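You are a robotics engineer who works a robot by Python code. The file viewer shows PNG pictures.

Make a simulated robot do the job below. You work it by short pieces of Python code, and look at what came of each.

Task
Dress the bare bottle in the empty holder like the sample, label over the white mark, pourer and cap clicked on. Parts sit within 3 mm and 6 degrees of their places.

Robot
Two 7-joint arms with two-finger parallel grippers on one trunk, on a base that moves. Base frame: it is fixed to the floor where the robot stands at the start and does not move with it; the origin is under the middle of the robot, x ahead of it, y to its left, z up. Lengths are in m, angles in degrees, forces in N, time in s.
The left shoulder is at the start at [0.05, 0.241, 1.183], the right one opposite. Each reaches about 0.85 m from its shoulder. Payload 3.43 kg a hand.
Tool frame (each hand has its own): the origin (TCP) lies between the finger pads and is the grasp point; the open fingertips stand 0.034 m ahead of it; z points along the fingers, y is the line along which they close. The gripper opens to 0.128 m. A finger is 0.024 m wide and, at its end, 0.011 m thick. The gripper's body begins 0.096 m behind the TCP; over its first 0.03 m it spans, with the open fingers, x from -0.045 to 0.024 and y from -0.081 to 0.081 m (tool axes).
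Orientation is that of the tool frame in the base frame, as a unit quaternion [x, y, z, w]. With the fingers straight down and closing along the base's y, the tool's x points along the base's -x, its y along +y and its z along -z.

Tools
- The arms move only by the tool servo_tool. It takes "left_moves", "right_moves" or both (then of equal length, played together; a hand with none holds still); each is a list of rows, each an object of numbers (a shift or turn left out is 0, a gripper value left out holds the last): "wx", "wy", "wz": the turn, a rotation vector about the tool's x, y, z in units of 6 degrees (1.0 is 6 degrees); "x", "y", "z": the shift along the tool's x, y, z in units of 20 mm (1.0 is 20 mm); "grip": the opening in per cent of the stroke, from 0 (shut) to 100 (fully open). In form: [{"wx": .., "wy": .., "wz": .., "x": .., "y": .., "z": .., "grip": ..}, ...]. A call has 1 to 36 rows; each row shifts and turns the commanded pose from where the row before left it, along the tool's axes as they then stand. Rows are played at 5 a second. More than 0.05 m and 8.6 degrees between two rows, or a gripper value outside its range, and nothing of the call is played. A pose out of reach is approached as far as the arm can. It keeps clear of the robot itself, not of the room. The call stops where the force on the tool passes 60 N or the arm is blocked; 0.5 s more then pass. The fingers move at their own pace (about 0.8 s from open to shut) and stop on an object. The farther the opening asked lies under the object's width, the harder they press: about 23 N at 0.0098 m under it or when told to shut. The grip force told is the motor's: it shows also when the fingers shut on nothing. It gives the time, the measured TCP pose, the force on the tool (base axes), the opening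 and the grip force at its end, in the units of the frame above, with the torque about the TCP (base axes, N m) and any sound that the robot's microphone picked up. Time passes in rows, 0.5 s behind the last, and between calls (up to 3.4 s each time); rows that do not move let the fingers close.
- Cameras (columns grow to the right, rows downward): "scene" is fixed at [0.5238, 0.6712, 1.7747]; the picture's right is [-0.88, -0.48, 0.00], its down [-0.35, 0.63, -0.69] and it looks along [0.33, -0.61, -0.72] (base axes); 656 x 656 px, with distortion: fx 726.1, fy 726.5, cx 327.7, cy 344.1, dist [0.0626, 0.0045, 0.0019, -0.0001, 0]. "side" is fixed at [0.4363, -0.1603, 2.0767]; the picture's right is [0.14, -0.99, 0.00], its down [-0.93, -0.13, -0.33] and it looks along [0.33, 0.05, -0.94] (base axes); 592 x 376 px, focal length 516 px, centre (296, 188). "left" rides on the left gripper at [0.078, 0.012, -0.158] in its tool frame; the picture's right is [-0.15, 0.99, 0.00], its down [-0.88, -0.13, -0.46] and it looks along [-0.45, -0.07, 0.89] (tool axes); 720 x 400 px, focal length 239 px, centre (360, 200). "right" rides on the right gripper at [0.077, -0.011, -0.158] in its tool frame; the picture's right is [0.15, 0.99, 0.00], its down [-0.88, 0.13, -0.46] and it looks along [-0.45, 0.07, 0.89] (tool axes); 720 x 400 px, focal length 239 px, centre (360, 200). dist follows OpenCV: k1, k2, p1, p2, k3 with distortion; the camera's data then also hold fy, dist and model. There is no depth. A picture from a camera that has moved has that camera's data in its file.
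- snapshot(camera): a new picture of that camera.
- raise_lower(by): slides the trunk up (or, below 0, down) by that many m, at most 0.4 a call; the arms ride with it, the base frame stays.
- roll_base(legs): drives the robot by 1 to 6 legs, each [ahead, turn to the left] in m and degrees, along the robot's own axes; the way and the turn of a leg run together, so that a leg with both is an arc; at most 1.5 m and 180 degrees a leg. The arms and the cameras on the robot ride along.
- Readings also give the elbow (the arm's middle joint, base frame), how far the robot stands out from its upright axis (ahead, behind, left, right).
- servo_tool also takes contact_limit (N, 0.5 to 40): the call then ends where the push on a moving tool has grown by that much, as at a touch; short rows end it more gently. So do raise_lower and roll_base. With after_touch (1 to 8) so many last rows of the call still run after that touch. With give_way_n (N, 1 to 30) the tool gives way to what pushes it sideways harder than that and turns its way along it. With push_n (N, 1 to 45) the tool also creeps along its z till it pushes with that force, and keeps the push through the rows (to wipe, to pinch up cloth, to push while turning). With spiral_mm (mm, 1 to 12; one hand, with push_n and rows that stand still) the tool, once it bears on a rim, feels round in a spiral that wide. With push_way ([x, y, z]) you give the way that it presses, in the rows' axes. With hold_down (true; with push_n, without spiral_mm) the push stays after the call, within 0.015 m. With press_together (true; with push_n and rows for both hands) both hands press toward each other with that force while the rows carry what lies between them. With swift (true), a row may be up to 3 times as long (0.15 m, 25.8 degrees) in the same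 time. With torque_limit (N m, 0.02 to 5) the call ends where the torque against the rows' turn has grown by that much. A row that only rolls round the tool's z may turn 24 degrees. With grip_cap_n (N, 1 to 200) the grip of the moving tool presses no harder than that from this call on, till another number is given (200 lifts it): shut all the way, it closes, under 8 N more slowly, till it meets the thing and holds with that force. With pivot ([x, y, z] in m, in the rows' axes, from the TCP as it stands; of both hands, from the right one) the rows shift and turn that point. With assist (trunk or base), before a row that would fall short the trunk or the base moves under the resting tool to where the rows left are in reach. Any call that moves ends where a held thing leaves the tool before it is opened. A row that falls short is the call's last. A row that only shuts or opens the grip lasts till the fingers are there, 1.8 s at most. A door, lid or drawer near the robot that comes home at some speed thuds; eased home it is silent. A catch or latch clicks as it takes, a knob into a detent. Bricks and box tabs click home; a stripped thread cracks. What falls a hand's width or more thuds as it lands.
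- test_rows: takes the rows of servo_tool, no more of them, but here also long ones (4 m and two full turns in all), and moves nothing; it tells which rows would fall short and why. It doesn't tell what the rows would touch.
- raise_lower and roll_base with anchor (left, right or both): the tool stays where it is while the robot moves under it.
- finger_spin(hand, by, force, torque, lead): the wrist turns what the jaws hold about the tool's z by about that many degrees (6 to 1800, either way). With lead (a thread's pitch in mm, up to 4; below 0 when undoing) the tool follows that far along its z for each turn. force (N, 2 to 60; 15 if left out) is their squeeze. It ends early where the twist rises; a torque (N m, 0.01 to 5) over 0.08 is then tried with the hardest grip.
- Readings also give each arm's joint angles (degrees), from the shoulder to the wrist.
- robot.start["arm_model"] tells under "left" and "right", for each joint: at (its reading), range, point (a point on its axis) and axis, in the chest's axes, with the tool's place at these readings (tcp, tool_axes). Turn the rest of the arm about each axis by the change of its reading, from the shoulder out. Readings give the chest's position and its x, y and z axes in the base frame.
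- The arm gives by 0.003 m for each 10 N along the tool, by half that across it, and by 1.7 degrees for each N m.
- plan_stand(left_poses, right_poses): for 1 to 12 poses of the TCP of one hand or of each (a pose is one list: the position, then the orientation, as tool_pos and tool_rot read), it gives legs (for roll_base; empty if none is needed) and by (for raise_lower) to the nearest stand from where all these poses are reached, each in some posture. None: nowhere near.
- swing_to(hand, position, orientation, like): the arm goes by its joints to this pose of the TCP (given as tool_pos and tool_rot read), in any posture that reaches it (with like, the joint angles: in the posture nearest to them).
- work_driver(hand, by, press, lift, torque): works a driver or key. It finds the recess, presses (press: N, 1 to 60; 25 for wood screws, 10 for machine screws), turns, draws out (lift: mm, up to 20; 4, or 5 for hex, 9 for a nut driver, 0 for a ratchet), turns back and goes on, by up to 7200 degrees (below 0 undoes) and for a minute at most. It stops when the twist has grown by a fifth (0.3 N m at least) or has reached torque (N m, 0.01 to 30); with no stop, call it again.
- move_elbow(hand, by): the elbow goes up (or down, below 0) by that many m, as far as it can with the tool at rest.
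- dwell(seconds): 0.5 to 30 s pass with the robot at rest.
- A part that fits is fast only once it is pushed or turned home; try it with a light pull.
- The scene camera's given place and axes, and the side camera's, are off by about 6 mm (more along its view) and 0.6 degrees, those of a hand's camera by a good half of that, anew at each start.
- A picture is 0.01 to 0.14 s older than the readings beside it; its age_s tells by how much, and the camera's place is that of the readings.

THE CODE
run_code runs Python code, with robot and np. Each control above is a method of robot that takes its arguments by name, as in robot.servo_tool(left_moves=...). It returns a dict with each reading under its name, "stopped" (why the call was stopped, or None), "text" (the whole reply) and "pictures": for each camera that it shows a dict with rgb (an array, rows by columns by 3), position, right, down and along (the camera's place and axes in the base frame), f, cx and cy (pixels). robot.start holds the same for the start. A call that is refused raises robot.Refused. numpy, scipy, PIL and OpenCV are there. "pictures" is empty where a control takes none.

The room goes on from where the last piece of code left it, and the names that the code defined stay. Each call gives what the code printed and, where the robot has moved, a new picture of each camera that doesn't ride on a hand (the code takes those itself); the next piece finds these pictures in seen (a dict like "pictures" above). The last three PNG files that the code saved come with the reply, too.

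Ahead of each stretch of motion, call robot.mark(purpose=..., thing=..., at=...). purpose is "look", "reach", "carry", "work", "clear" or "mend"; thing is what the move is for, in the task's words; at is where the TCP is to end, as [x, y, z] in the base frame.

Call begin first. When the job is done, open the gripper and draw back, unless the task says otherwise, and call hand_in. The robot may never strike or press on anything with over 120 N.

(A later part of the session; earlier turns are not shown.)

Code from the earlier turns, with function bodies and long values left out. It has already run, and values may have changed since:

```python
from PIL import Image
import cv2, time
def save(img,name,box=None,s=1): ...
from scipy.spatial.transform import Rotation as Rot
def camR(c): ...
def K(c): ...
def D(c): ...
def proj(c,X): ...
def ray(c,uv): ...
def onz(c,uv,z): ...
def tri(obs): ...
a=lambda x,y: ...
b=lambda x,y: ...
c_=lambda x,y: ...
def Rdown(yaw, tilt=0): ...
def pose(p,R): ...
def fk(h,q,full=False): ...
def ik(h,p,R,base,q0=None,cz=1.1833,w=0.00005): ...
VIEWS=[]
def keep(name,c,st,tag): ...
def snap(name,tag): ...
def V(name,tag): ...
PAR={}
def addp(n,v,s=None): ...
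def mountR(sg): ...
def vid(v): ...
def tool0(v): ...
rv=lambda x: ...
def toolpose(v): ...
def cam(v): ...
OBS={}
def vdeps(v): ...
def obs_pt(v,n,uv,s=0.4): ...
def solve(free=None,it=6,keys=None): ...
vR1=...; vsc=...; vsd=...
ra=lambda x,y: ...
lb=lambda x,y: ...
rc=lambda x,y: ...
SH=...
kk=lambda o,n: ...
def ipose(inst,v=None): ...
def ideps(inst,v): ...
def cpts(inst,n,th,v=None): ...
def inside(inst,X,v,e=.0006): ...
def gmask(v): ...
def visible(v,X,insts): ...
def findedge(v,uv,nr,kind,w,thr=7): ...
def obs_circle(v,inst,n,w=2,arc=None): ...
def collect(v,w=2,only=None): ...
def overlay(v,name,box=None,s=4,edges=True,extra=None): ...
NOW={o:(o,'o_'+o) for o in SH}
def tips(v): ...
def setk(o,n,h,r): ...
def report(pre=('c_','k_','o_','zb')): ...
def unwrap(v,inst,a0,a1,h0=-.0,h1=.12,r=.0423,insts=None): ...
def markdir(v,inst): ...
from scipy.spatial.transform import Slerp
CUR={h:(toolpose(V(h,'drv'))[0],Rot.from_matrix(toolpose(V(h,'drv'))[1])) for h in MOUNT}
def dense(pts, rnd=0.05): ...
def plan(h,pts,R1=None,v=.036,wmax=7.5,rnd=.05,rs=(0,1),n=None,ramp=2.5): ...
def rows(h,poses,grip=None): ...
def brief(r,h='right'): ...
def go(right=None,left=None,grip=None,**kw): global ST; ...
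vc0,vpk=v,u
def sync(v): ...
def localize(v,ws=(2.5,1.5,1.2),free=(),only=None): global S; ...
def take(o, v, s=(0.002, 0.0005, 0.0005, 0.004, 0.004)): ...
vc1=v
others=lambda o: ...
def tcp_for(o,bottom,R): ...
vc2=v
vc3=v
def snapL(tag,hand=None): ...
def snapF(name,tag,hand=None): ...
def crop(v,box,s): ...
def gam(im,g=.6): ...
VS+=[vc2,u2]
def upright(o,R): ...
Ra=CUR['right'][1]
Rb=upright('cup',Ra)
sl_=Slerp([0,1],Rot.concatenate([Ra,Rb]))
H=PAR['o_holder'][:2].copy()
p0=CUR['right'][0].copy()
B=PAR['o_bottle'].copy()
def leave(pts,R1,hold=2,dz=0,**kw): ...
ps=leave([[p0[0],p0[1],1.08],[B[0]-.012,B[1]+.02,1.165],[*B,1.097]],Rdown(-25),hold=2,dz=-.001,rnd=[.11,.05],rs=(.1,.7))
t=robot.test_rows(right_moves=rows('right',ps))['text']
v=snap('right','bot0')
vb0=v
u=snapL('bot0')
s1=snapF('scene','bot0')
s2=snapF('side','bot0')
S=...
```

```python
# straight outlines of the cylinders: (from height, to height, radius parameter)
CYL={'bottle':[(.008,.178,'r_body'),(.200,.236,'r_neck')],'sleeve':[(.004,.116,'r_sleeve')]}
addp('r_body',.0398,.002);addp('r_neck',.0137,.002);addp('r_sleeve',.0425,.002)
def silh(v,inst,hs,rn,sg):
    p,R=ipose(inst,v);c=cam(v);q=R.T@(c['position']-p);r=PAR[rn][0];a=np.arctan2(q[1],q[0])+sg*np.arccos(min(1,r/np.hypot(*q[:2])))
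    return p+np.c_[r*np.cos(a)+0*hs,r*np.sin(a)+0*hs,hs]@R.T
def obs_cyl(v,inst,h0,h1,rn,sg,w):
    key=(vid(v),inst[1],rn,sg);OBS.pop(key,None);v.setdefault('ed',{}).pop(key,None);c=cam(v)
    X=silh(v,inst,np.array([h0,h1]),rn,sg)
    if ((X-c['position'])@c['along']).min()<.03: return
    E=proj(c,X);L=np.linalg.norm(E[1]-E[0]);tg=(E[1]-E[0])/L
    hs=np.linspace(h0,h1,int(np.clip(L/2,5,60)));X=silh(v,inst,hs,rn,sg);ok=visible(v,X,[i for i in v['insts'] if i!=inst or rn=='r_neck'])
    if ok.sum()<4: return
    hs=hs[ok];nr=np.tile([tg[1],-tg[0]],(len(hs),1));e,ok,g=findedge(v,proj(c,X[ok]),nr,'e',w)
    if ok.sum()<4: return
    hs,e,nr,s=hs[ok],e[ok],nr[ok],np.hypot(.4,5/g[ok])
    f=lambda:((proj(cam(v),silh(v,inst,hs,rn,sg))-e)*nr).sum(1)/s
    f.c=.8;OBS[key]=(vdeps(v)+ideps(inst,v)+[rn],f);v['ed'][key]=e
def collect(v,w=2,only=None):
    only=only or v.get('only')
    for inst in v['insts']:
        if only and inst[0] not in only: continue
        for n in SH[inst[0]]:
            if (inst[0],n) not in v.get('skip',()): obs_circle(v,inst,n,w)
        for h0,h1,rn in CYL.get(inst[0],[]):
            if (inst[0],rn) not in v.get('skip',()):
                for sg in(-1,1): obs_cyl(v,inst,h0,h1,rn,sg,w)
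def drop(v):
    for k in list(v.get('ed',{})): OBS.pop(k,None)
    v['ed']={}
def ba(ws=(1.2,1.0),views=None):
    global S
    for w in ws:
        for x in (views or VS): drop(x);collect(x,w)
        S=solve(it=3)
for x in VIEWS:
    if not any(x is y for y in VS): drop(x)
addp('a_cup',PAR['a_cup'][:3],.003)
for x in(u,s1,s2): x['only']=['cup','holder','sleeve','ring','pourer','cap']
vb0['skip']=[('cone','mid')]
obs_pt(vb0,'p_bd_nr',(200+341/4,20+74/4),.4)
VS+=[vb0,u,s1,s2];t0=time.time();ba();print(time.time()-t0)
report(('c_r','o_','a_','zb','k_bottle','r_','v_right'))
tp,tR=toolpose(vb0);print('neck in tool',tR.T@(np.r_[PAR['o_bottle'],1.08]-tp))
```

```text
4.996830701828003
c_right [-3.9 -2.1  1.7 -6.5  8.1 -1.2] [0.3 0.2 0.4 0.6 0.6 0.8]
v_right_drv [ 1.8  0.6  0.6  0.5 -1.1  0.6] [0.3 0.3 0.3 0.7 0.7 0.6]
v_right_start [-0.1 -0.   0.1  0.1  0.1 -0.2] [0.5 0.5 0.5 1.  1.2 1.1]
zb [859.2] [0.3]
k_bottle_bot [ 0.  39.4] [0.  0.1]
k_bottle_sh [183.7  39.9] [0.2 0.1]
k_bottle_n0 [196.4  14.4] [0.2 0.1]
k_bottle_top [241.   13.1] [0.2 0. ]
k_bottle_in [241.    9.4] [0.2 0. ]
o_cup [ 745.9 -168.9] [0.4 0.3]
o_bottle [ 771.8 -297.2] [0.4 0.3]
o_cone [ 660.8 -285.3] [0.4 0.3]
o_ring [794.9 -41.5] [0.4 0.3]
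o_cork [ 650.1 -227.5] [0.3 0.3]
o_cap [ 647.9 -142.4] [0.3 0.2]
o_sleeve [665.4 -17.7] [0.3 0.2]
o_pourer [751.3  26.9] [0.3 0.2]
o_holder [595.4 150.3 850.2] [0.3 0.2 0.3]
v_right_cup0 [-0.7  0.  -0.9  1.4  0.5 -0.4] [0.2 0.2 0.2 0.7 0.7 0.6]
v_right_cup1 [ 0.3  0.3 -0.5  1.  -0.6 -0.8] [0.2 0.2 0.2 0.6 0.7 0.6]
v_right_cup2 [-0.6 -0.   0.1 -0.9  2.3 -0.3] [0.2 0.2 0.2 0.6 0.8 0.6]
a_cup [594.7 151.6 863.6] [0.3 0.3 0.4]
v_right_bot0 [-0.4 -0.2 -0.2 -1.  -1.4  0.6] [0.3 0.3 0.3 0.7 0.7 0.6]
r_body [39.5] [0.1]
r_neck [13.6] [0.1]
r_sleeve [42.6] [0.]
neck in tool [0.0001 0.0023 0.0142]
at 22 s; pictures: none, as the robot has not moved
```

```python
sync(vb0);B=PAR['o_bottle'].copy()
ps=[(np.r_[B,1.0945],Rdown(-25))]*2
go(ps,grip={1:0})
v=snap('right','bot1');v['insts']=list(NOW.values());v['skip']=[('cone','mid')];localize(v,only=['cone','cork','ring','cap','sleeve']);vb1=v
take('bottle',v);localize(v,(1.5,1.2),['t_bottle']);overlay(v,'a.png',(200,20,560,270),4)
sync(v);p0=CUR['right'][0];R=upright('bottle',Rdown(-20));A=PAR['a_cup'][:2].copy();tgt=tcp_for('bottle',[*A,.893],R)
ps=plan('right',[[p0[0]-.003,p0[1]+.003,1.168],[.525,-.075,1.168],[*tgt[:2],1.168],tgt],R,rnd=[.05,.12,.03],v=.034,ramp=3)
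print([(round(np.linalg.norm(p[:2]-PAR['o_sleeve']),3),round(np.linalg.norm(p[:2]-PAR['o_cone']),3),round(p[2]-.235,3)) for p,_ in ps])
print(robot.test_rows(right_moves=rows('right',ps))['text'])
```

```text
t 22.6 pos [0.7734, -0.2964, 1.0958] err mm [1.6 0.8 1.3] rot err [-0.16 -0.2  -0.07] F [-0.8, -0.2, 0.6] T [-0.06, 0.04, 0.01] w 0.0265 gf 23.2 q [118.8, 64.8, -104.2, 72.5, -82.3, 104.9, -129.6]
    ["right joints allow a turn about the tool's z of: [300.0, -40.0]", 'chest position: [0.1676, 0.0284, 1.1846]', 'stops so far: 1']
tool [ 0.7724 -0.2966  1.096 ] -cur [0.6 0.6 1.5] [-0.25 -0.15 -0.01] sd [0.2 0.2 0.2 0.8 0.8 0.3] corr [ 0.1 -0.6  0.5 -2.6  0.9 -0.3]
where it stood, in the tool [  1.3  -0.1 236.8]
tool [ 0.7723 -0.2966  1.096 ] -cur [0.6 0.6 1.5] [-0.25 -0.16 -0.02] sd [0.2 0.2 0.2 0.7 0.8 0.3] corr [ 0.1 -0.6  0.5 -2.6  0.9 -0.4]
t_bottle [  2.    0.3 236.2  -1.1   9. ] [0.1 0.2 0.2 0.7 0.8]
[(np.float64(0.298), np.float64(0.112), np.float64(0.872)), (np.float64(0.296), np.float64(0.11), np.float64(0.894)), (np.float64(0.283), np.float64(0.099), np.float64(0.922)), (np.float64(0.257), np.float64(0.079), np.float64(0.933)), (np.float64(0.23), np.float64(0.067), np.float64(0.933)), (np.float64(0.204), np.float64(0.07), np.float64(0.933)), (np.float64(0.181), np.float64(0.086), np.float64(0.933)), (np.float64(0.162), np.float64(0.11), np.float64(0.933)), (np.float64(0.147), np.float64(0.138), np.float64(0.933)), (np.float64(0.136), np.float64(0.168), np.float64(0.933)), (np.float64(0.128), np.float64(0.2), np.float64(0.933)), (np.float64(0.121), np.float64(0.233), np.float64(0.933)), (np.float64(0.117), np.float64(0.265), np.float64(0.933)), (np.float64(0.115), np.float64(0.295), np.float64(0.933)), (np.float64(0.117), np.float64(0.324), np.float64(0.933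)), (np.float64(0.123), np.float64(0.351), np.float64(0.933)), (np.float64(0.137), np.float64(0.379), np.float64(0.933)), (np.float64(0.156), np.float64(0.408), np.float64(0.933)), (np.float64(0.178), np.float64(0.435), np.float64(0.925)), (np.float64(0.183), np.float64(0.442), np.float64(0.905)), (np.float64(0.183), np.float64(0.442), np.float64(0.894))]
every row is in reach
at 23 s; pictures: scene, side, a.png
```

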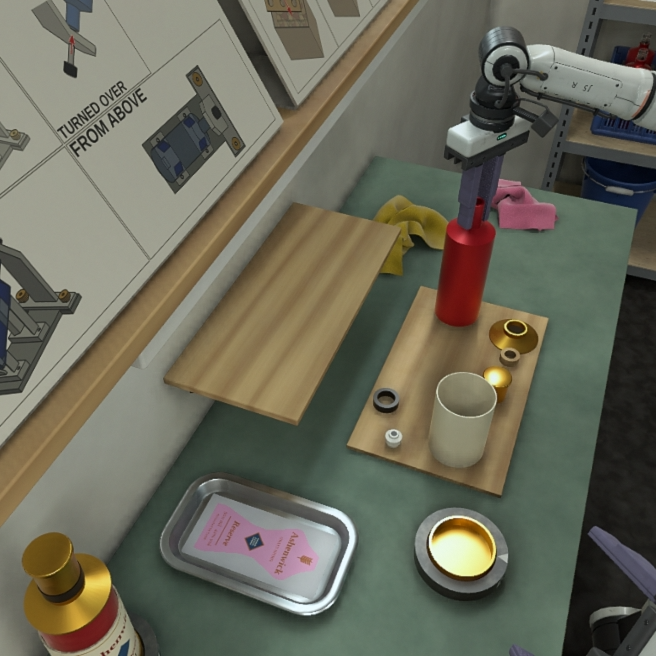

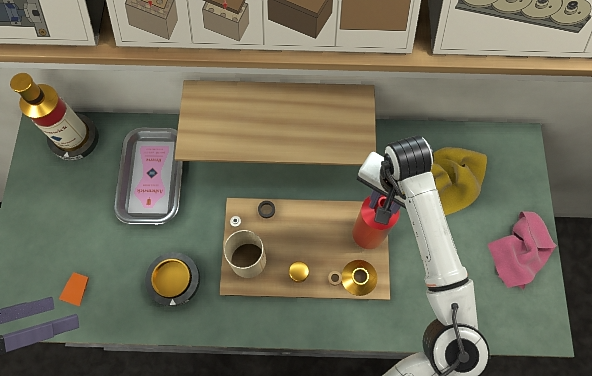

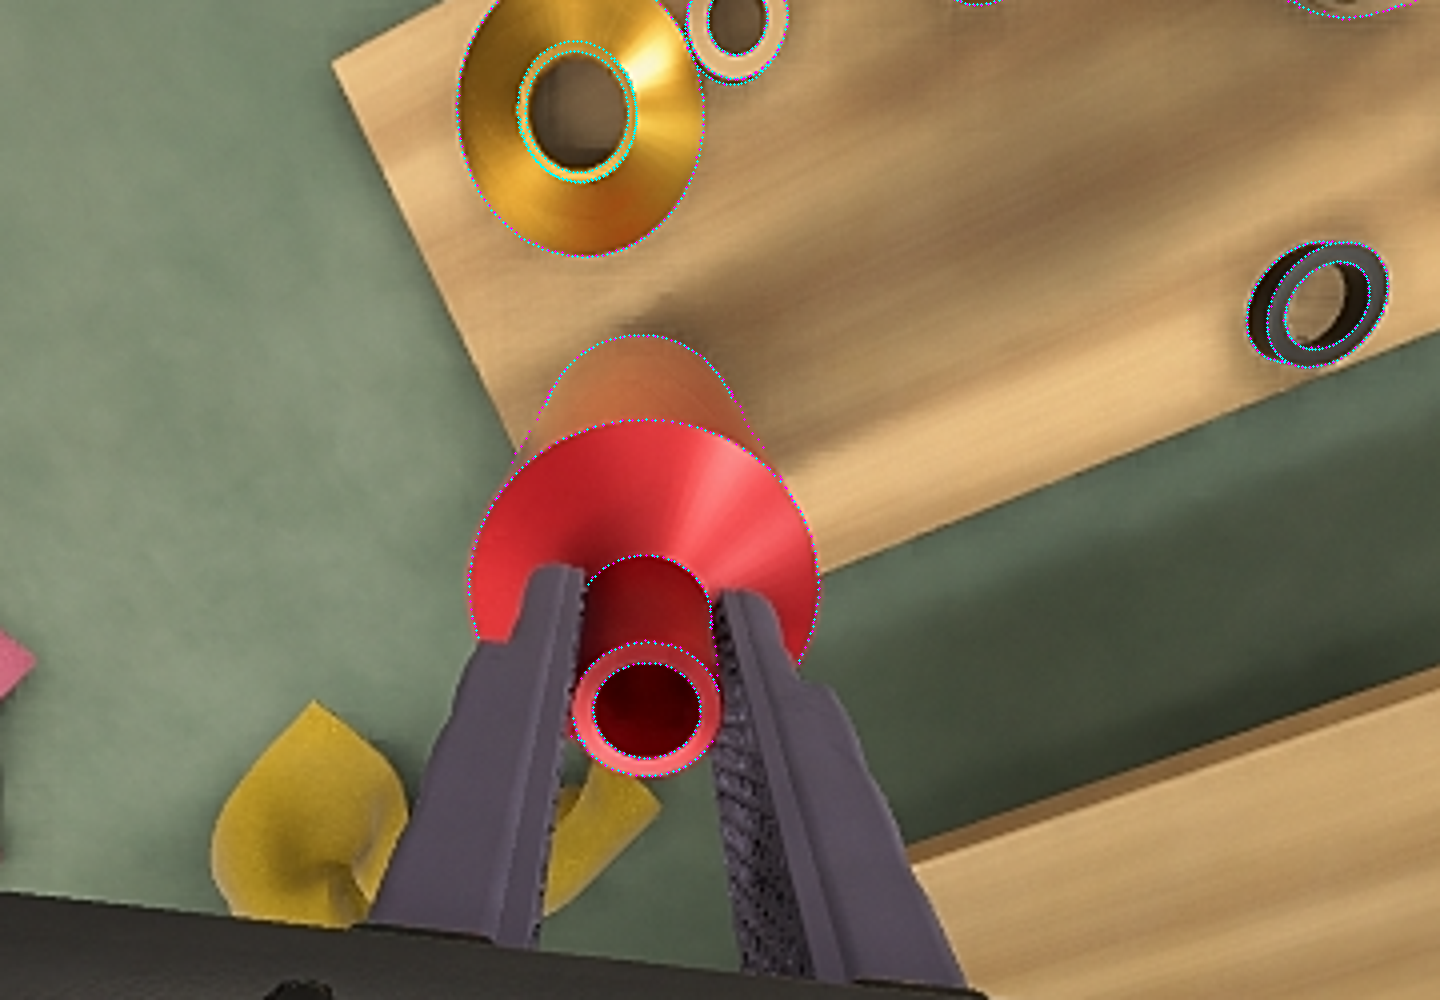

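```python
robot.mark(purpose='carry',thing='bare bottle',at=[*map(float,tgt[:2]),1.101])
go(ps)
addp('t_bottle2',PAR['t_bottle'],[.005,.002,.002,.01,.02]);NOW['bottle']=('bottle','t_bottle2')
v=snap('right','bot2');v['insts']=list(NOW.values());u=snapL('bot2',v);s1=snapF('scene','bot2',v)
overlay(v,'a.png',(200,20,560,270),4)
Image.fromarray(np.hstack([overlay(u,None,(270,50,460,270),4.5),overlay(s1,None,(400,390,540,610),4.5)])).save('b.png')
```

```text
t 27.4 pos [0.5958, 0.1518, 1.1294] err mm [1.2 0.2 0.2] rot err [ 0.16  0.01 -0.04] F [0.3, -0.8, -5.3] T [0.01, 0.0, -0.04] w 0.0265 gf 23.2 q [123.5, 11.7, -101.8, 81.5, -57.6, 91.2, -75.2]
    ["right joints allow a turn about the tool's z of: [270.0, -100.0]", 'chest position: [0.1681, 0.0287, 1.1843]', 'stops so far: 1']
at 27 s; pictures: scene, side, a.png, b.png
```

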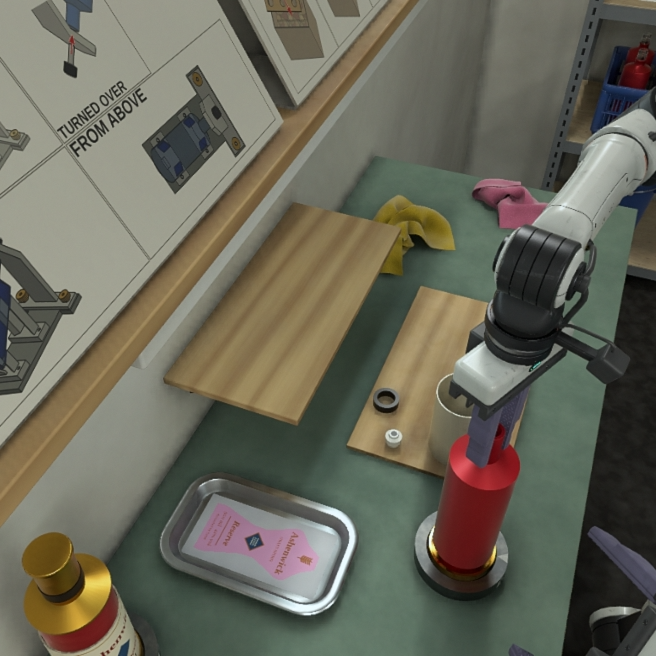

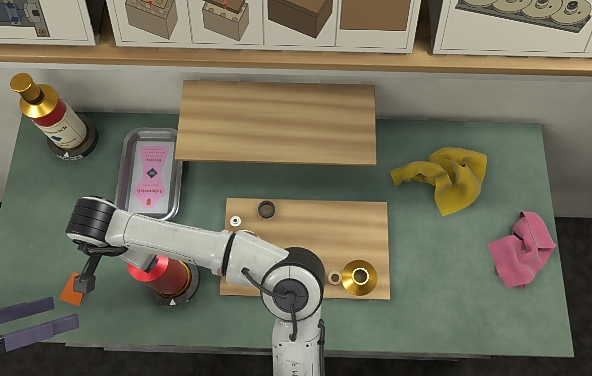

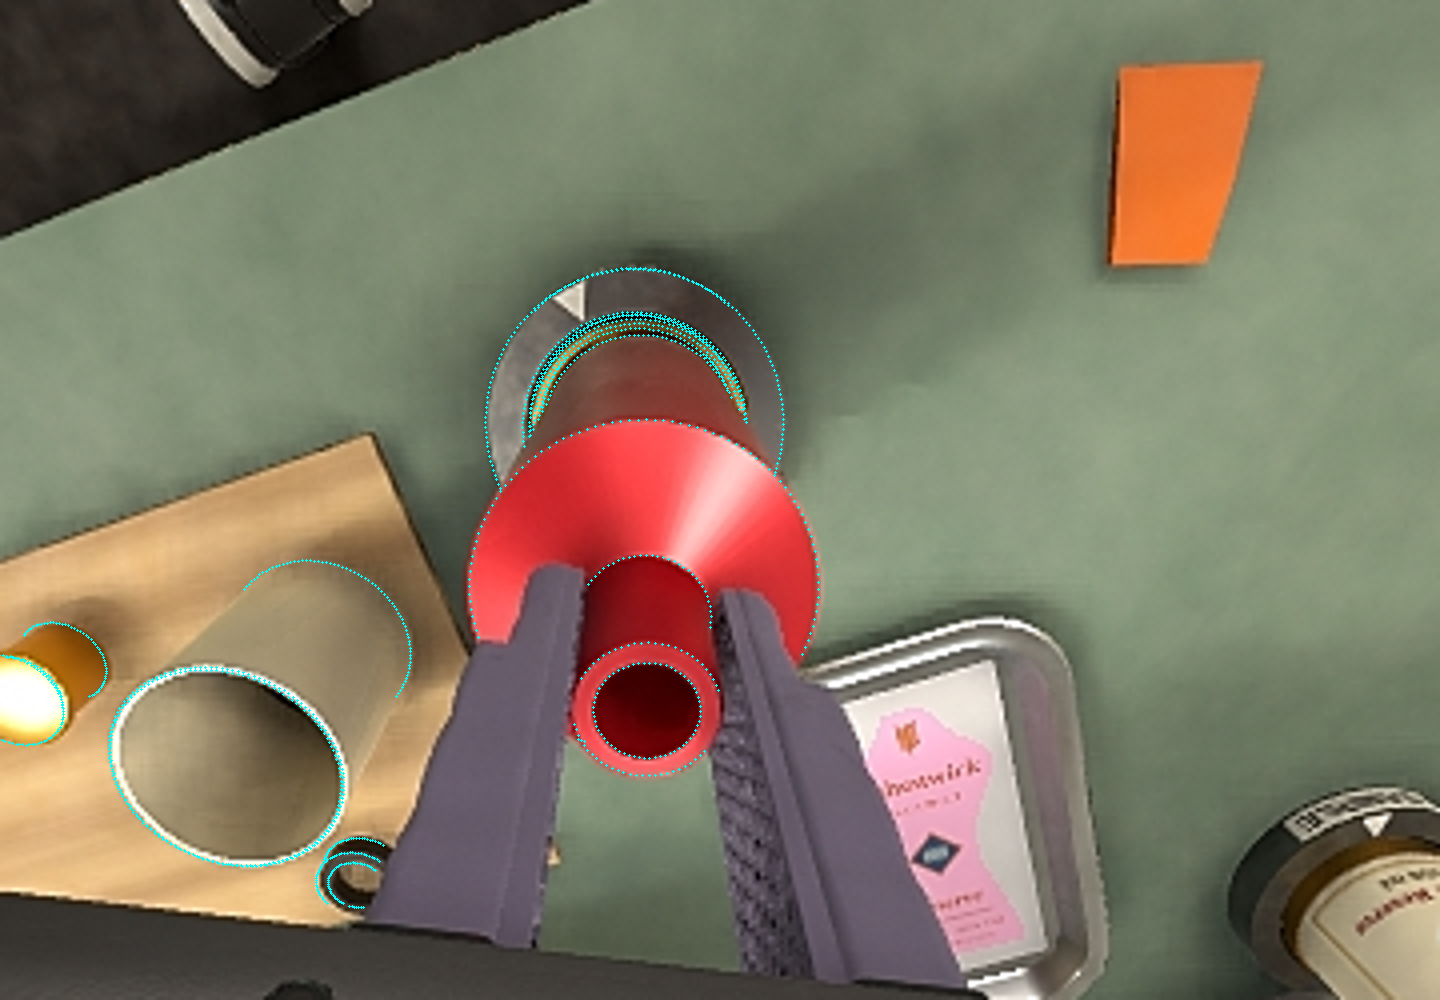

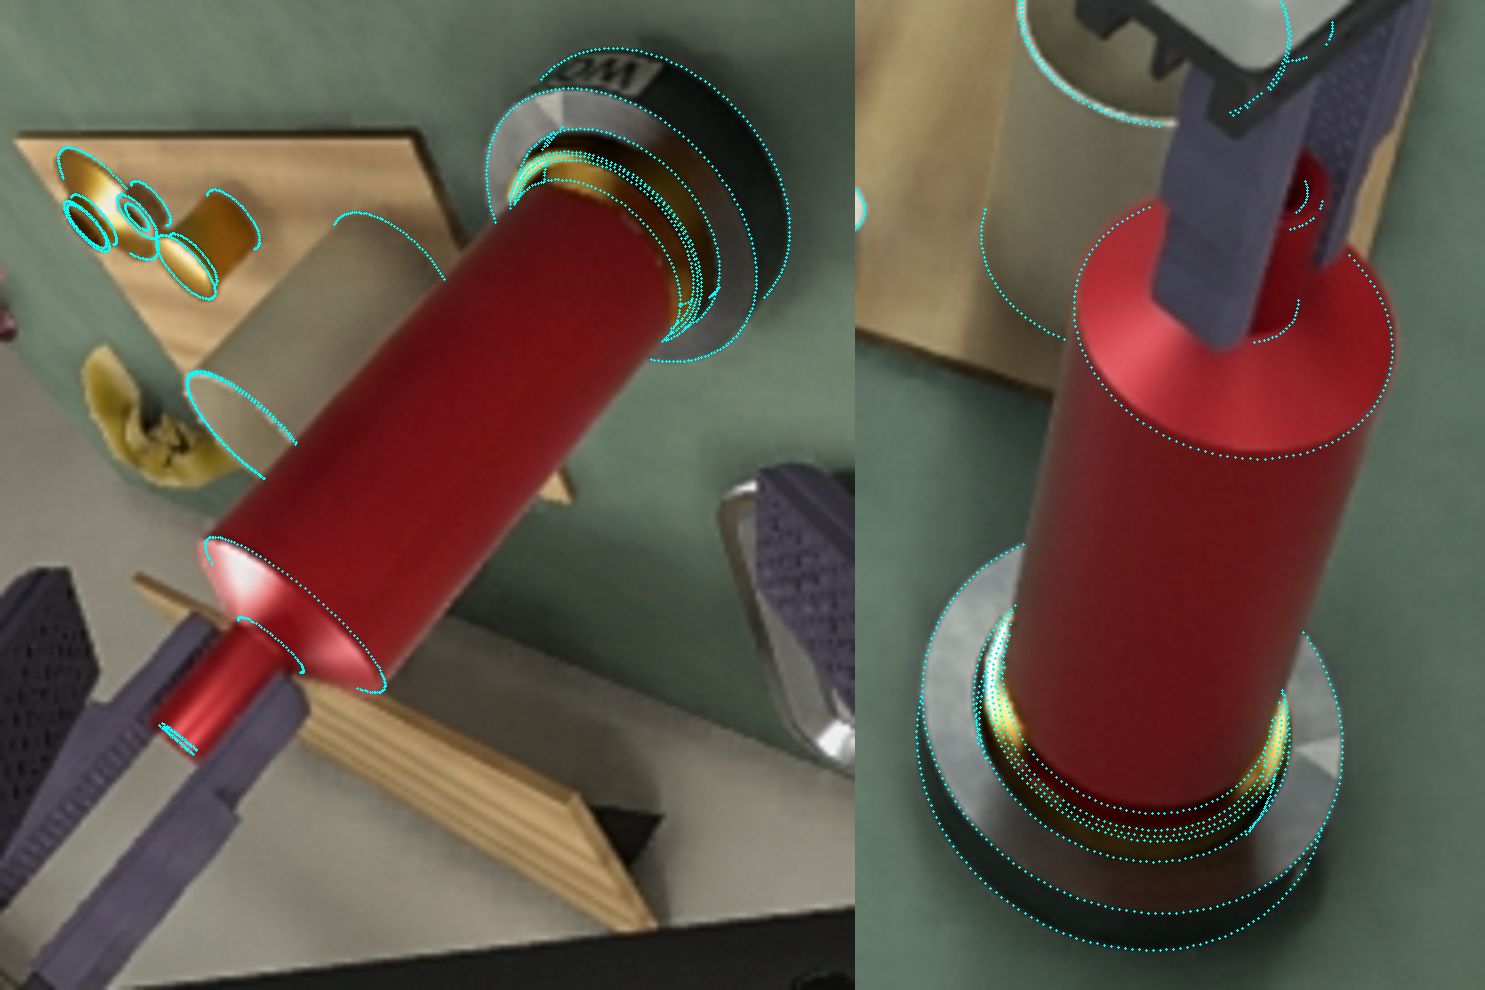

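```python
vb2,ub2,sb2=v,u,s1
cs=[('cup','top'),('cup','in'),('cup','bot'),('cup','floor'),('holder','floor')]
v['skip']=cs+[('holder','bot'),('cone','mid')];u['skip']=cs+[('bottle','top'),('bottle','in'),('cup','mid')];s1['skip']=cs+[('bottle','top'),('bottle','in'),('bottle','r_neck'),('cup','mid')];s1['only']=['bottle','cup','holder']
obs_pt(v,'p_bd_nl',(200+370/4,20+435/4),.4);obs_pt(v,'p_diamond',(200+936/4,20+856/4),.4)
for w in(2.5,1.5):
    for x in(v,u,s1): collect(x,w)
    S=solve(free=[vid(v),vid(u),'t_bottle2'])
print(ipose(NOW['bottle'],v)[0],PAR['a_cup'])
VS+=[v,u,s1];ba();report(('c_','o_holder','a_','t_bottle','r_','k_bottle','v_right_bot2','v_left_bot2'))
print(ipose(NOW['bottle'],v),PAR['a_cup'],toolpose(v)[0])
Image.fromarray(np.hstack([crop(v,(315,80,405,150),9),overlay(v,None,(315,80,405,150),9)])).save('a.png')
Image.fromarray(np.hstack([overlay(u,None,(270,50,460,270),4.5),overlay(s1,None,(400,390,540,610),4.5)])).save('b.png')
```

```text
[0.5954 0.1513 0.8951] [0.5947 0.1516 0.8636]
c_scene [  2.6  -7.   -0.5   0.8   1.7 -10.5] [0.6 0.6 0.8 0.4 0.4 0.6]
c_side [-0.  -5.2  5.9  0.7 -1.4 -3.2] [1.  1.  0.9 0.7 0.8 0.7]
c_left [-0.8 -3.8 -1.2 -7.2 -2.2 -0.9] [0.3 0.2 0.4 0.5 0.5 0.6]
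c_right [-3.9 -2.1  2.  -6.5  7.4 -0.4] [0.3 0.2 0.3 0.5 0.5 0.7]
k_bottle_bot [ 0.  39.6] [0.  0.1]
k_bottle_sh [183.5  39.9] [0.2 0. ]
k_bottle_n0 [196.3  14.5] [0.2 0.1]
k_bottle_top [240.8  13.1] [0.2 0. ]
k_bottle_in [240.9   9.4] [0.2 0. ]
o_holder [595.6 150.4 849.9] [0.3 0.2 0.3]
a_cup [594.8 151.7 863.4] [0.3 0.2 0.3]
r_body [39.6] [0.]
r_neck [13.6] [0.1]
r_sleeve [42.6] [0.]
t_bottle [  1.6   0.2 236.3  -1.3   7.7] [0.3 0.2 0.3 0.9 1. ]
t_bottle2 [  1.3  -0.  235.4  -0.9   5.5] [0.3 0.2 0.3 0.7 0.7]
v_left_bot2 [-0.2  0.2 -0.3  0.5  0.  -0. ] [0.2 0.2 0.2 0.3 0.3 0.3]
v_right_bot2 [ 0.2 -0.6  0.9 -0.3  0.6 -1.2] [0.2 0.2 0.2 0.6 0.7 0.5]
(array([0.5957, 0.1513, 0.8949]), array([[ 0.9394,  0.3427, -0.0018],
       [-0.3427,  0.9394, -0.0014],
       [ 0.0012,  0.0019,  1.    ]])) [0.5948 0.1517 0.8634] [0.5954 0.1512 1.1303]
at 27 s; pictures: a.png, b.png
```

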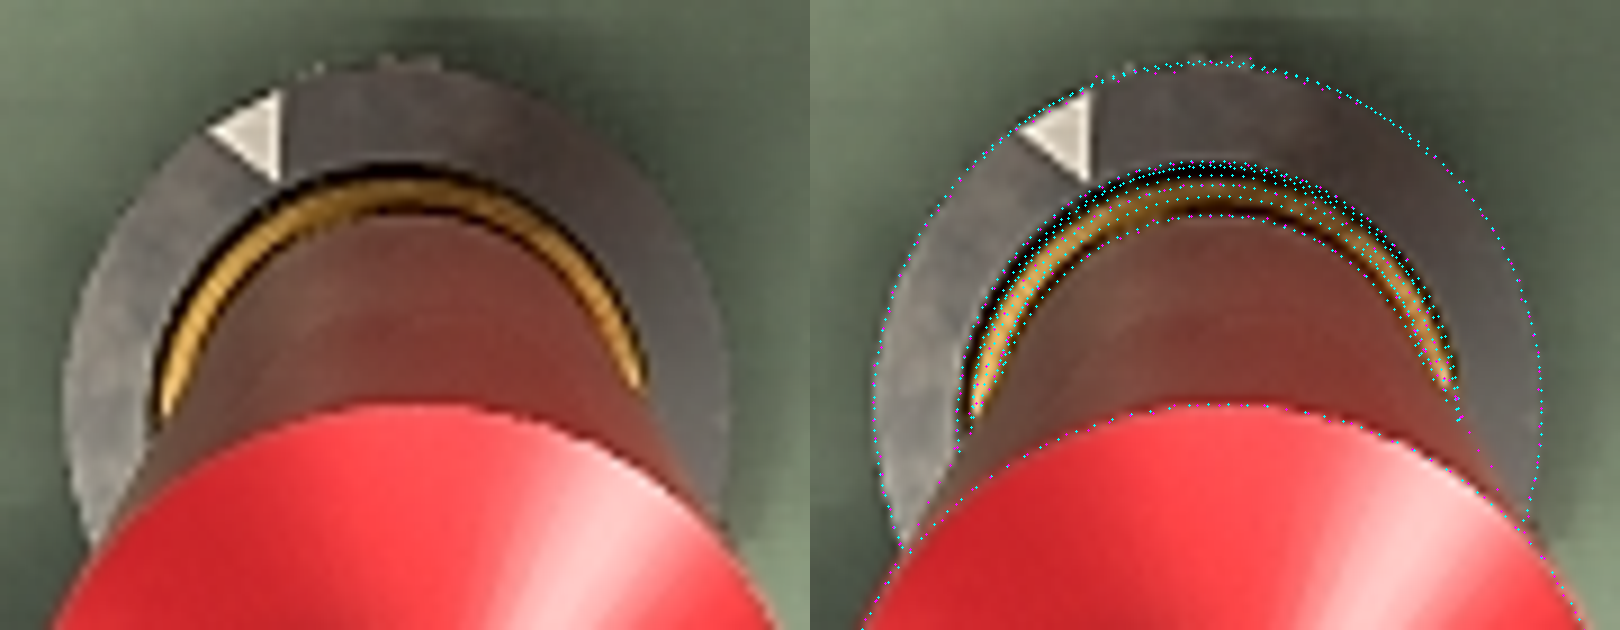

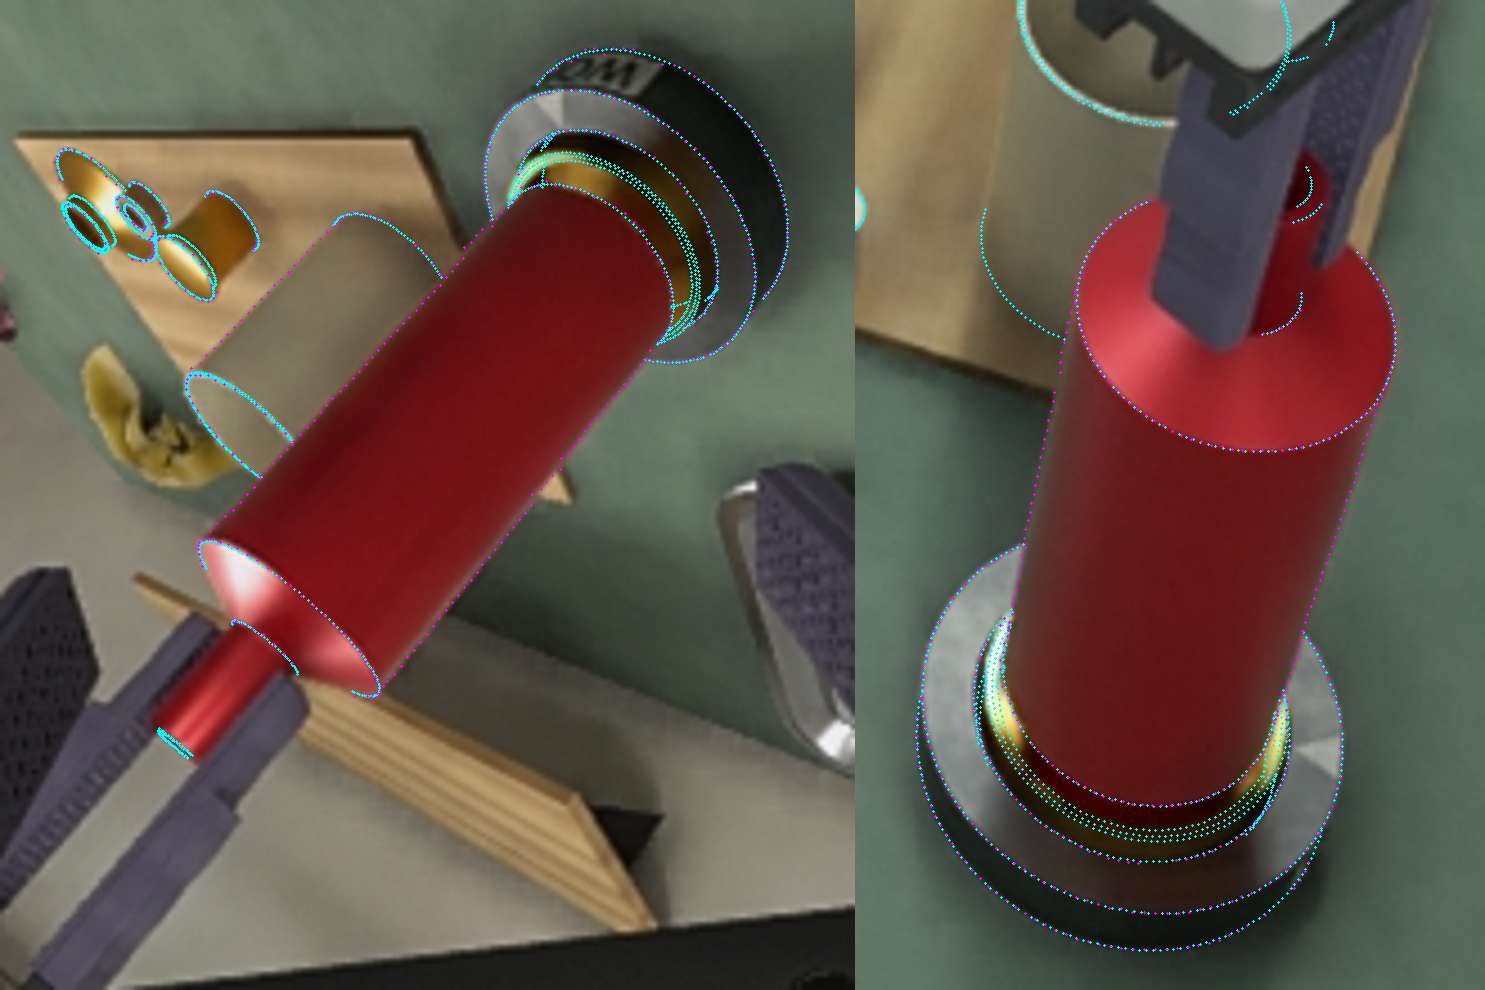

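```python
sync(v);R=upright('bottle',CUR['right'][1]);A=np.array([.5950,.1514])
ps=[(tcp_for('bottle',[*A,z],R),R) for z in(.892,.889,.8865,.8845,.8825,.880,.876,.872,.869,.867,.8655,.864,.863)]
go(ps,contact_limit=5)
v=snap('right','bot3');v['insts']=list(NOW.values());v['skip']=vb2['skip'];localize(v,only=others('bottle'));print(ipose(NOW['bottle'],v)[0])
u=snapL('bot3',v);s1=snapF('scene','bot3',v)
Image.fromarray(np.hstack([overlay(u,None,(270,50,460,270),4.5),overlay(s1,None,(400,390,540,610),4.5)])).save('b.png')
```

```text
t 30.5 pos [0.5971, 0.1512, 1.1018] err mm [ 2.  -0.4  3.4] rot err [ 0.08 -0.17  0.01] F [0.5, -0.1, -5.2] T [0.0, 0.04, 0.01] w 0.0265 gf 23.0 q [121.0, 12.3, -102.9, 84.2, -59.7, 88.2, -73.9]
    ["right joints allow a turn about the tool's z of: [270.0, -100.0]", 'chest position: [0.168, 0.0287, 1.1842]', 'stops so far: 1', "stopped in row 13 (right hand): the force on the tool changed by as much as was asked; the commanded pose now lies on the row's line, as far along as the tool got"]
tool [0.596  0.1514 1.1025] -cur [-1.1  0.2  0.7] [0.03 0.15 0.06] sd [0.2 0.1 0.2 0.5 0.7 0.3] corr [-0.3  0.4  0.6  0.5  0.9  1. ]
[0.5959 0.1517 0.8671]
at 31 s; pictures: scene, side, b.png
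```

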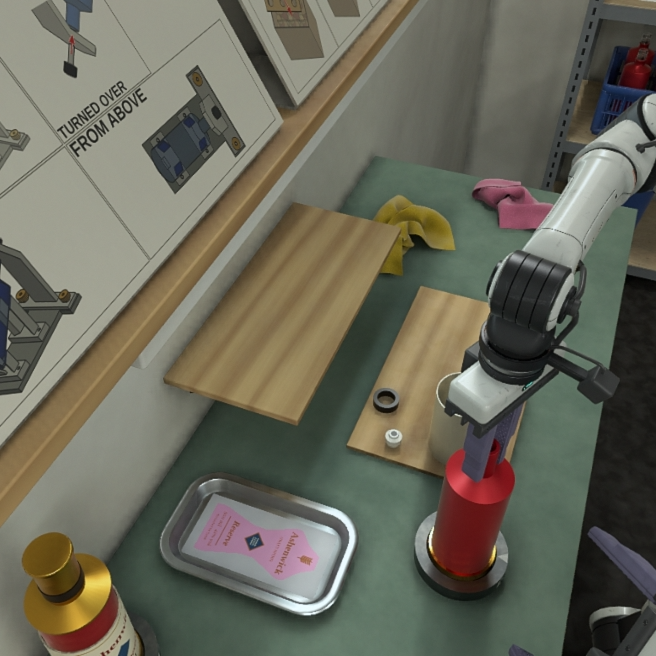

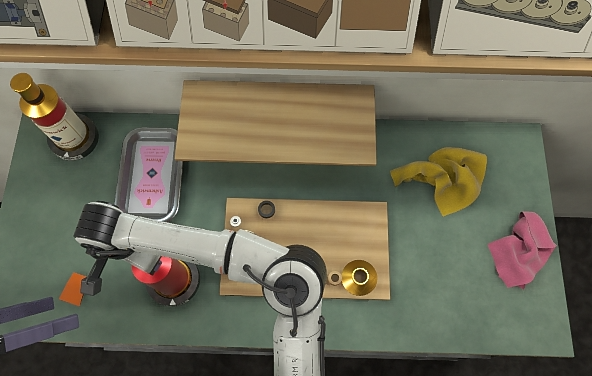

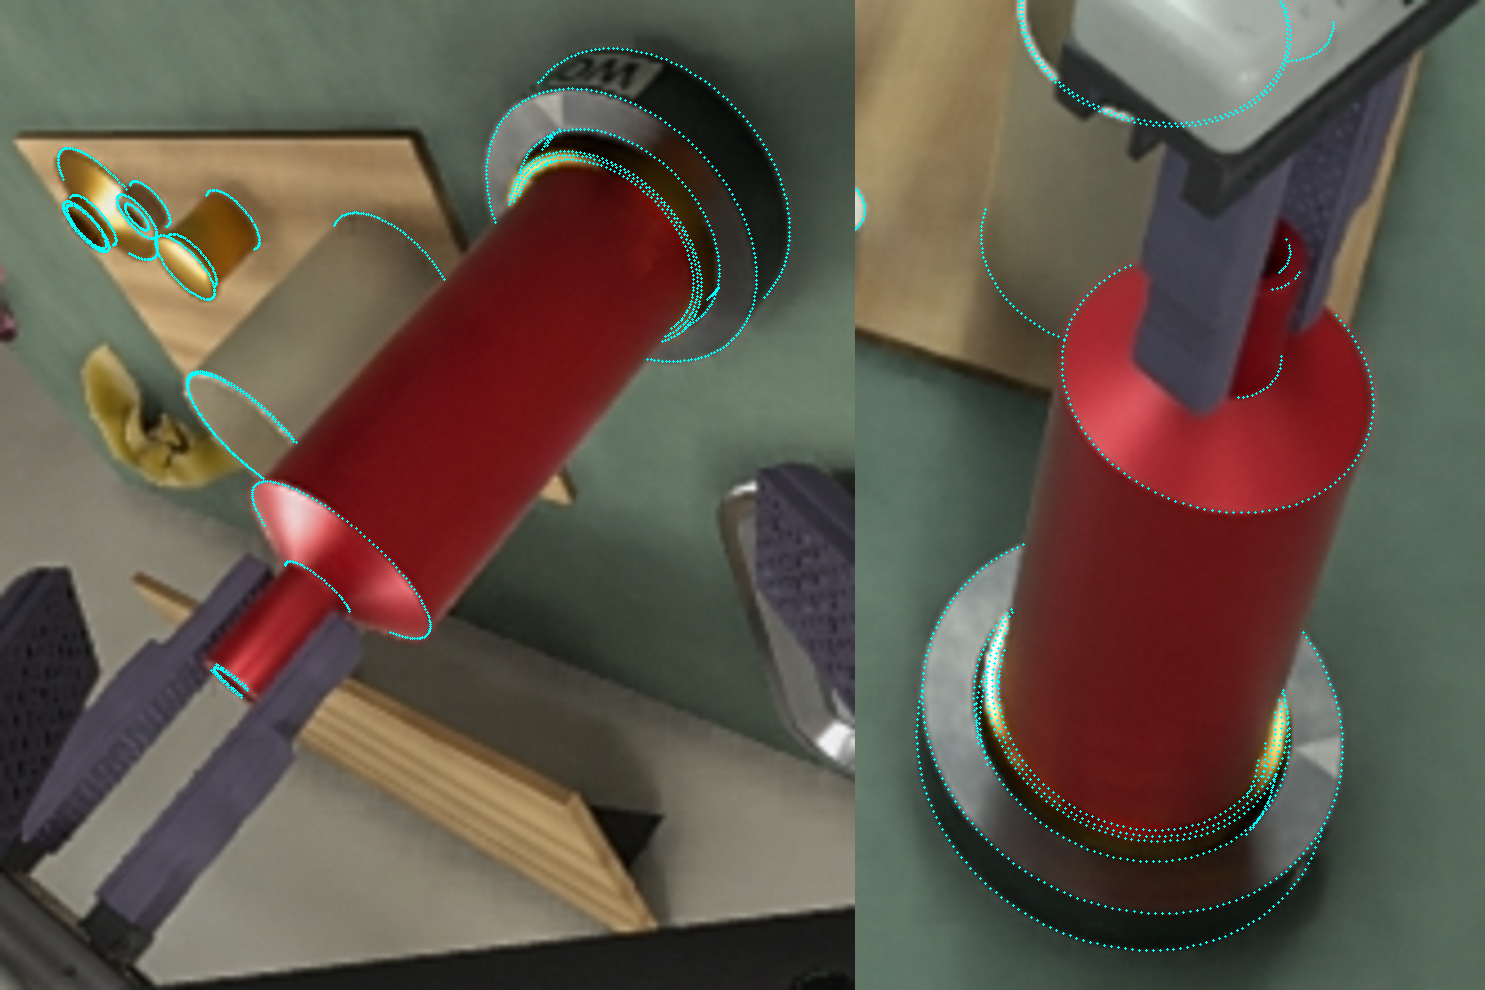

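```python
sync(v);p0=CUR['right'][0].copy();SL=PAR['o_sleeve'].copy()
ps=leave([[p0[0],p0[1],1.175],[*SL,1.15],[*SL,.995]],Rdown(25),hold=2,dz=-.0017,rnd=[.03,.09],rs=(.12,.8))
print([(round(np.linalg.norm(p[:2]-A),3),round(np.linalg.norm(p[:2]-SL),3),round(p[2]-.034,3)) for p,_ in ps])
t=robot.test_rows(right_moves=rows('right',ps))['text'];print(t)
if 'fall short' not in t:
    robot.mark(purpose='clear',thing='bare bottle',at=[*map(float,ps[0][0])])
    go(ps[:2],grip={1:.050})
    robot.mark(purpose='reach',thing='label sleeve',at=[*map(float,SL),.9935])
    go(ps[2:],grip={2:.112})
    addp('a_bottle',[*A,.8655],.003);NOW['bottle']=('bottle','a_bottle')
    v=snap('right','sl0');v['insts']=list(NOW.values());v['skip']=vb2['skip'];localize(v,only=others('bottle'));vs0=v
    u=snapL('sl0');s1=snapF('scene','sl0');s2=snapF('side','sl0')
    overlay(v,'a.png',(0,0,720,300),2.4)
    Image.fromarray(np.hstack([overlay(u,None,(270,50,460,270),4),overlay(s1,None,(400,390,540,610),4),overlay(s2,None,(120,210,210,320),8)])).save('b.png')
```

```text
[(np.float64(0.001), np.float64(0.183), np.float64(1.067)), (np.float64(0.001), np.float64(0.183), np.float64(1.067)), (np.float64(0.001), np.float64(0.183), np.float64(1.081)), (np.float64(0.001), np.float64(0.183), np.float64(1.11)), (np.float64(0.018), np.float64(0.165), np.float64(1.137)), (np.float64(0.054), np.float64(0.129), np.float64(1.134)), (np.float64(0.089), np.float64(0.094), np.float64(1.129)), (np.float64(0.123), np.float64(0.061), np.float64(1.121)), (np.float64(0.153), np.float64(0.03), np.float64(1.104)), (np.float64(0.174), np.float64(0.009), np.float64(1.075)), (np.float64(0.182), np.float64(0.001), np.float64(1.04)), (np.float64(0.183), np.float64(0.0), np.float64(1.004)), (np.float64(0.183), np.float64(0.0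), np.float64(0.975)), (np.float64(0.183), np.float64(0.0), np.float64(0.961))]
every row is in reach
t 31.4 pos [0.5965, 0.1519, 1.0991] err mm [ 0.5  0.5 -1.7] rot err [-0.14 -0.13 -0.06] F [-0.7, -1.0, 0.1] T [-0.03, -0.02, -0.01] w 0.0496 gf 0.0 q [120.8, 12.3, -103.0, 84.2, -59.9, 88.0, -73.9]
    ["right joints allow a turn about the tool's z of: [270.0, -100.0]", 'chest position: [0.1677, 0.0286, 1.1843]', 'stops so far: 1']
t 34.3 pos [0.6662, -0.0165, 0.9946] err mm [ 0.7  1.1 -0.4] rot err [ 0.27 -0.17 -0.29] F [-0.1, 0.5, 0.1] T [-0.02, 0.03, 0.01] w 0.1112 gf 0.1 q [106.8, 43.4, -103.5, 102.4, -78.6, 85.5, -129.5]
    ["right joints allow a turn about the tool's z of: [310.0, -40.0]", 'chest position: [0.1677, 0.0287, 1.1844]', 'stops so far: 1']
tool [ 0.6651 -0.017   0.9947] -cur [-0.4  0.6 -0.3] [ 0.32 -0.14 -0.2 ] sd [0.1 0.1 0.1 0.3 0.5 0.2] corr [-0.5 -0.1  0.3  1.5 -0.  -0.2]
at 34 s; pictures: scene, side, a.png
```

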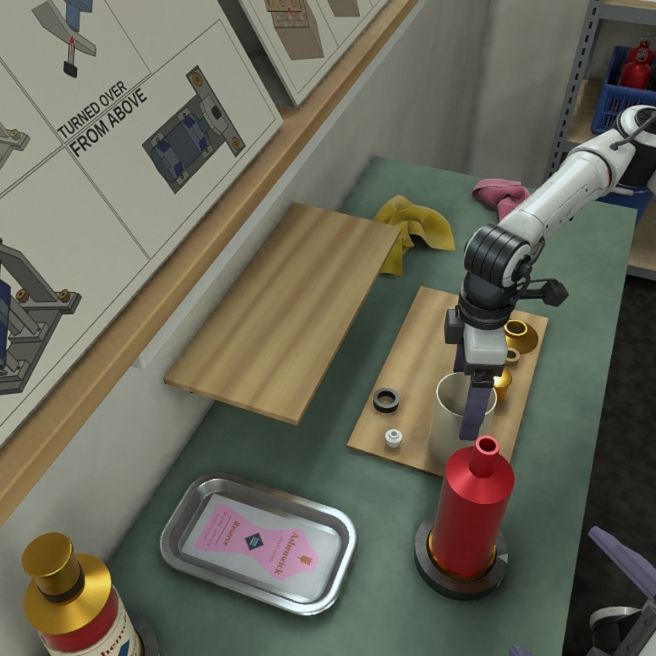

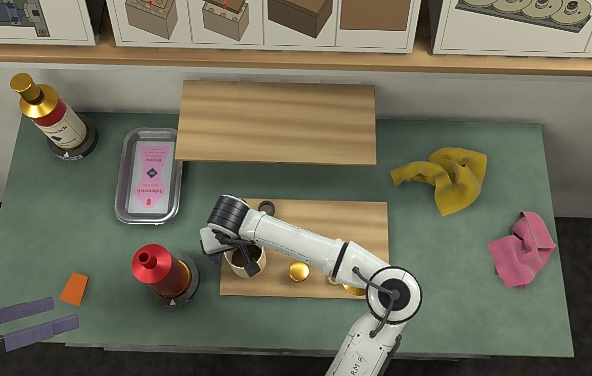

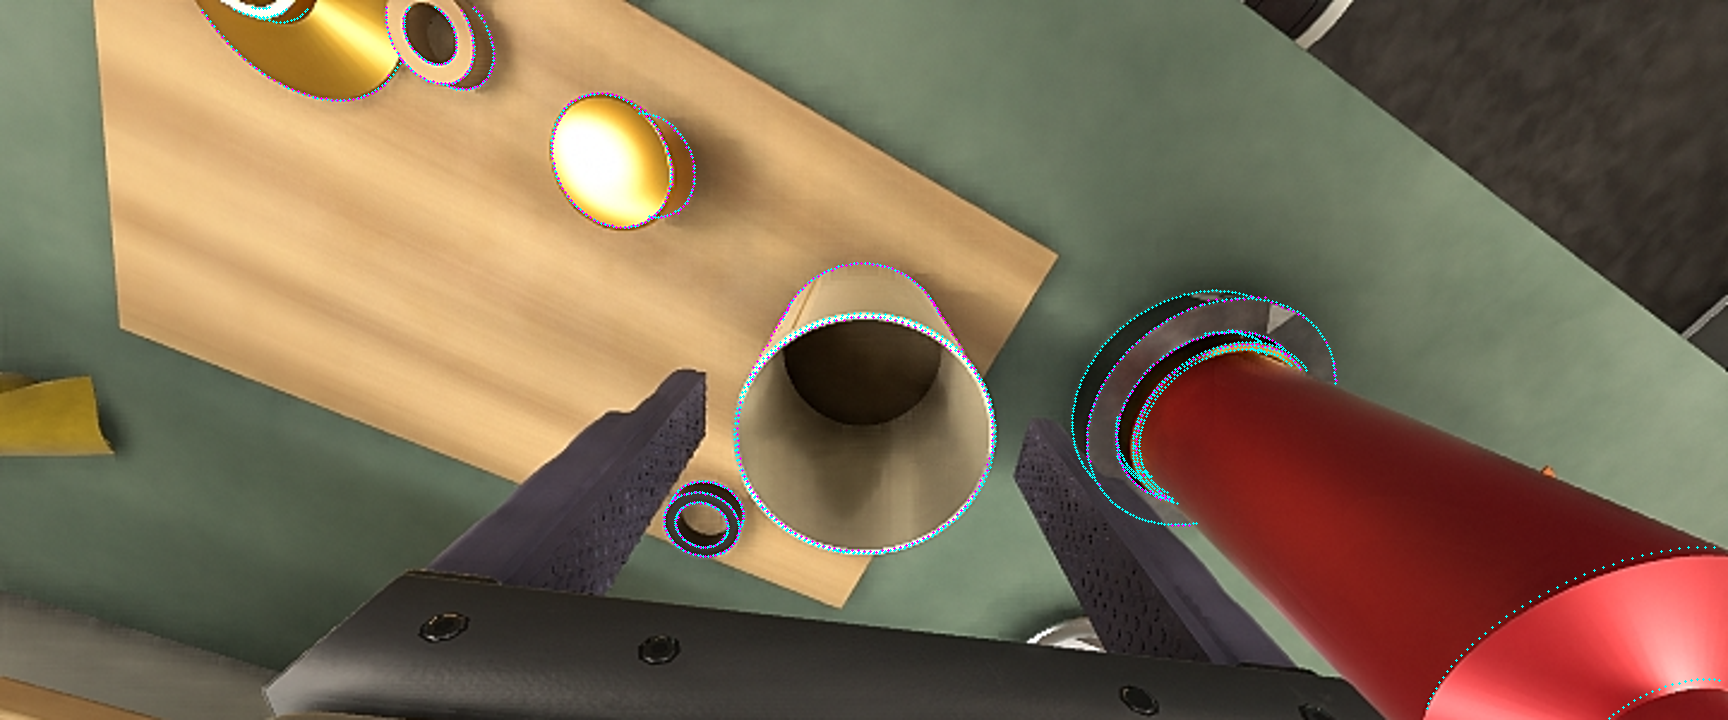

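```python
SH['sleeve']['inb']=(0,0,'e');addp('k_sleeve_inb',[0,.0404],[1e-5,.002])
obs_pt(v,'p_bd_nl',(1058/2.4,257/2.4),.5);obs_pt(v,'p_bd_fl',(843/2.4,609/2.4),.5);obs_pt(v,'p_bd_fr',(120/2.4,327/2.4),.5)
u['skip']=ub2['skip'];s1['skip']=cs+[('cup','mid')];s2['skip']=cs+[('cup','mid')];s1['only']=s2['only']=['bottle','holder']
us0,ss0,ds0=u,s1,s2
for w in(4,2):
    for x in(v,u,s1,s2): collect(x,w if x is v else 2)
    S=solve(free=[vid(v),vid(u),'a_bottle'])
VS+=[v,u,s1,s2];ba();report(('c_','o_holder','o_sleeve','a_','r_','k_sleeve','v_right_sl0'))
def linedir(v,inst,a0,a1,h0=.02,h1=.10):
    A_,Hh=np.meshgrid(np.radians(np.arange(a0,a1,.1)),np.arange(h0,h1,.001));p,R=ipose(inst,v);ax=R[:,2]
    N=np.stack([np.cos(A_),np.sin(A_),0*A_],-1);N=N-(N@ax)[...,None]*ax;X=p+.0426*N+Hh[...,None]*ax
    uv=(proj(cam(v),X.reshape(-1,3))-.5).reshape(A_.shape+(2,)).astype(np.float32);g=cv2.remap(v['rgb'],uv[...,0],uv[...,1],cv2.INTER_CUBIC).astype(float).mean(0)[:,2]
    from scipy.ndimage import gaussian_filter1d as gf
    return round(a0+.1*np.argmin(gf(g,10)-gf(g,50)),1)
print('frame line',[linedir(x,NOW['sleeve'],230,258) for x in(vsd,vR1,vs0)],'mark',[markdir(x,NOW['holder']) for x in(vsc,vc2,vb2,vs0)])
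Image.fromarray(np.vstack([unwrap(x,NOW['sleeve'],240,380) for x in(vc0,vc1)])).save('c.png')
overlay(v,'a.png',(280,80,720,300),3.6)
Image.fromarray(np.hstack([overlay(u,None,(270,50,460,270),3),overlay(s1,None,(400,390,540,610),3),overlay(s2,None,(120,210,210,320),6)])).save('b.png')
tp,tR=toolpose(v);print(tR.T@(np.r_[PAR['o_sleeve'],.97]-tp))
```

```text
c_scene [  2.6  -6.6  -1.3   0.1   1.2 -10.9] [0.5 0.5 0.7 0.4 0.3 0.6]
c_side [ 0.1 -6.3  5.3  1.6 -1.5 -3.2] [0.7 0.7 0.8 0.6 0.5 0.6]
c_left [-0.7 -3.7 -1.  -7.2 -2.5  0.1] [0.3 0.2 0.4 0.5 0.5 0.6]
c_right [-3.7 -2.   1.8 -6.5  6.7 -0.1] [0.3 0.2 0.3 0.5 0.5 0.7]
k_sleeve_bot [-0.  42.5] [0. 0.]
k_sleeve_mid [119.9  41.4] [0.1 0. ]
o_sleeve [665.6 -17.6] [0.3 0.2]
o_holder [595.8 150.4 850. ] [0.3 0.2 0.3]
a_cup [594.9 151.5 863.3] [0.3 0.2 0.3]
r_body [39.7] [0.]
r_neck [13.8] [0.]
r_sleeve [42.6] [0.]
a_bottle [596.6 151.4 866.6] [0.3 0.2 0.3]
v_right_sl0 [-0.5 -0.   0.3  0.7 -1.4 -0.5] [0.2 0.2 0.2 0.5 0.5 0.4]
k_sleeve_inb [-0.  42.5] [0. 0.]
frame line [np.float64(244.1), np.float64(243.9), np.float64(244.3)] mark [np.float64(194.8), np.float64(194.5), np.float64(194.6), np.float64(194.0)]
[-0.     -0.0009  0.0246]
at 34 s; pictures: c.png, a.png, b.png
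```

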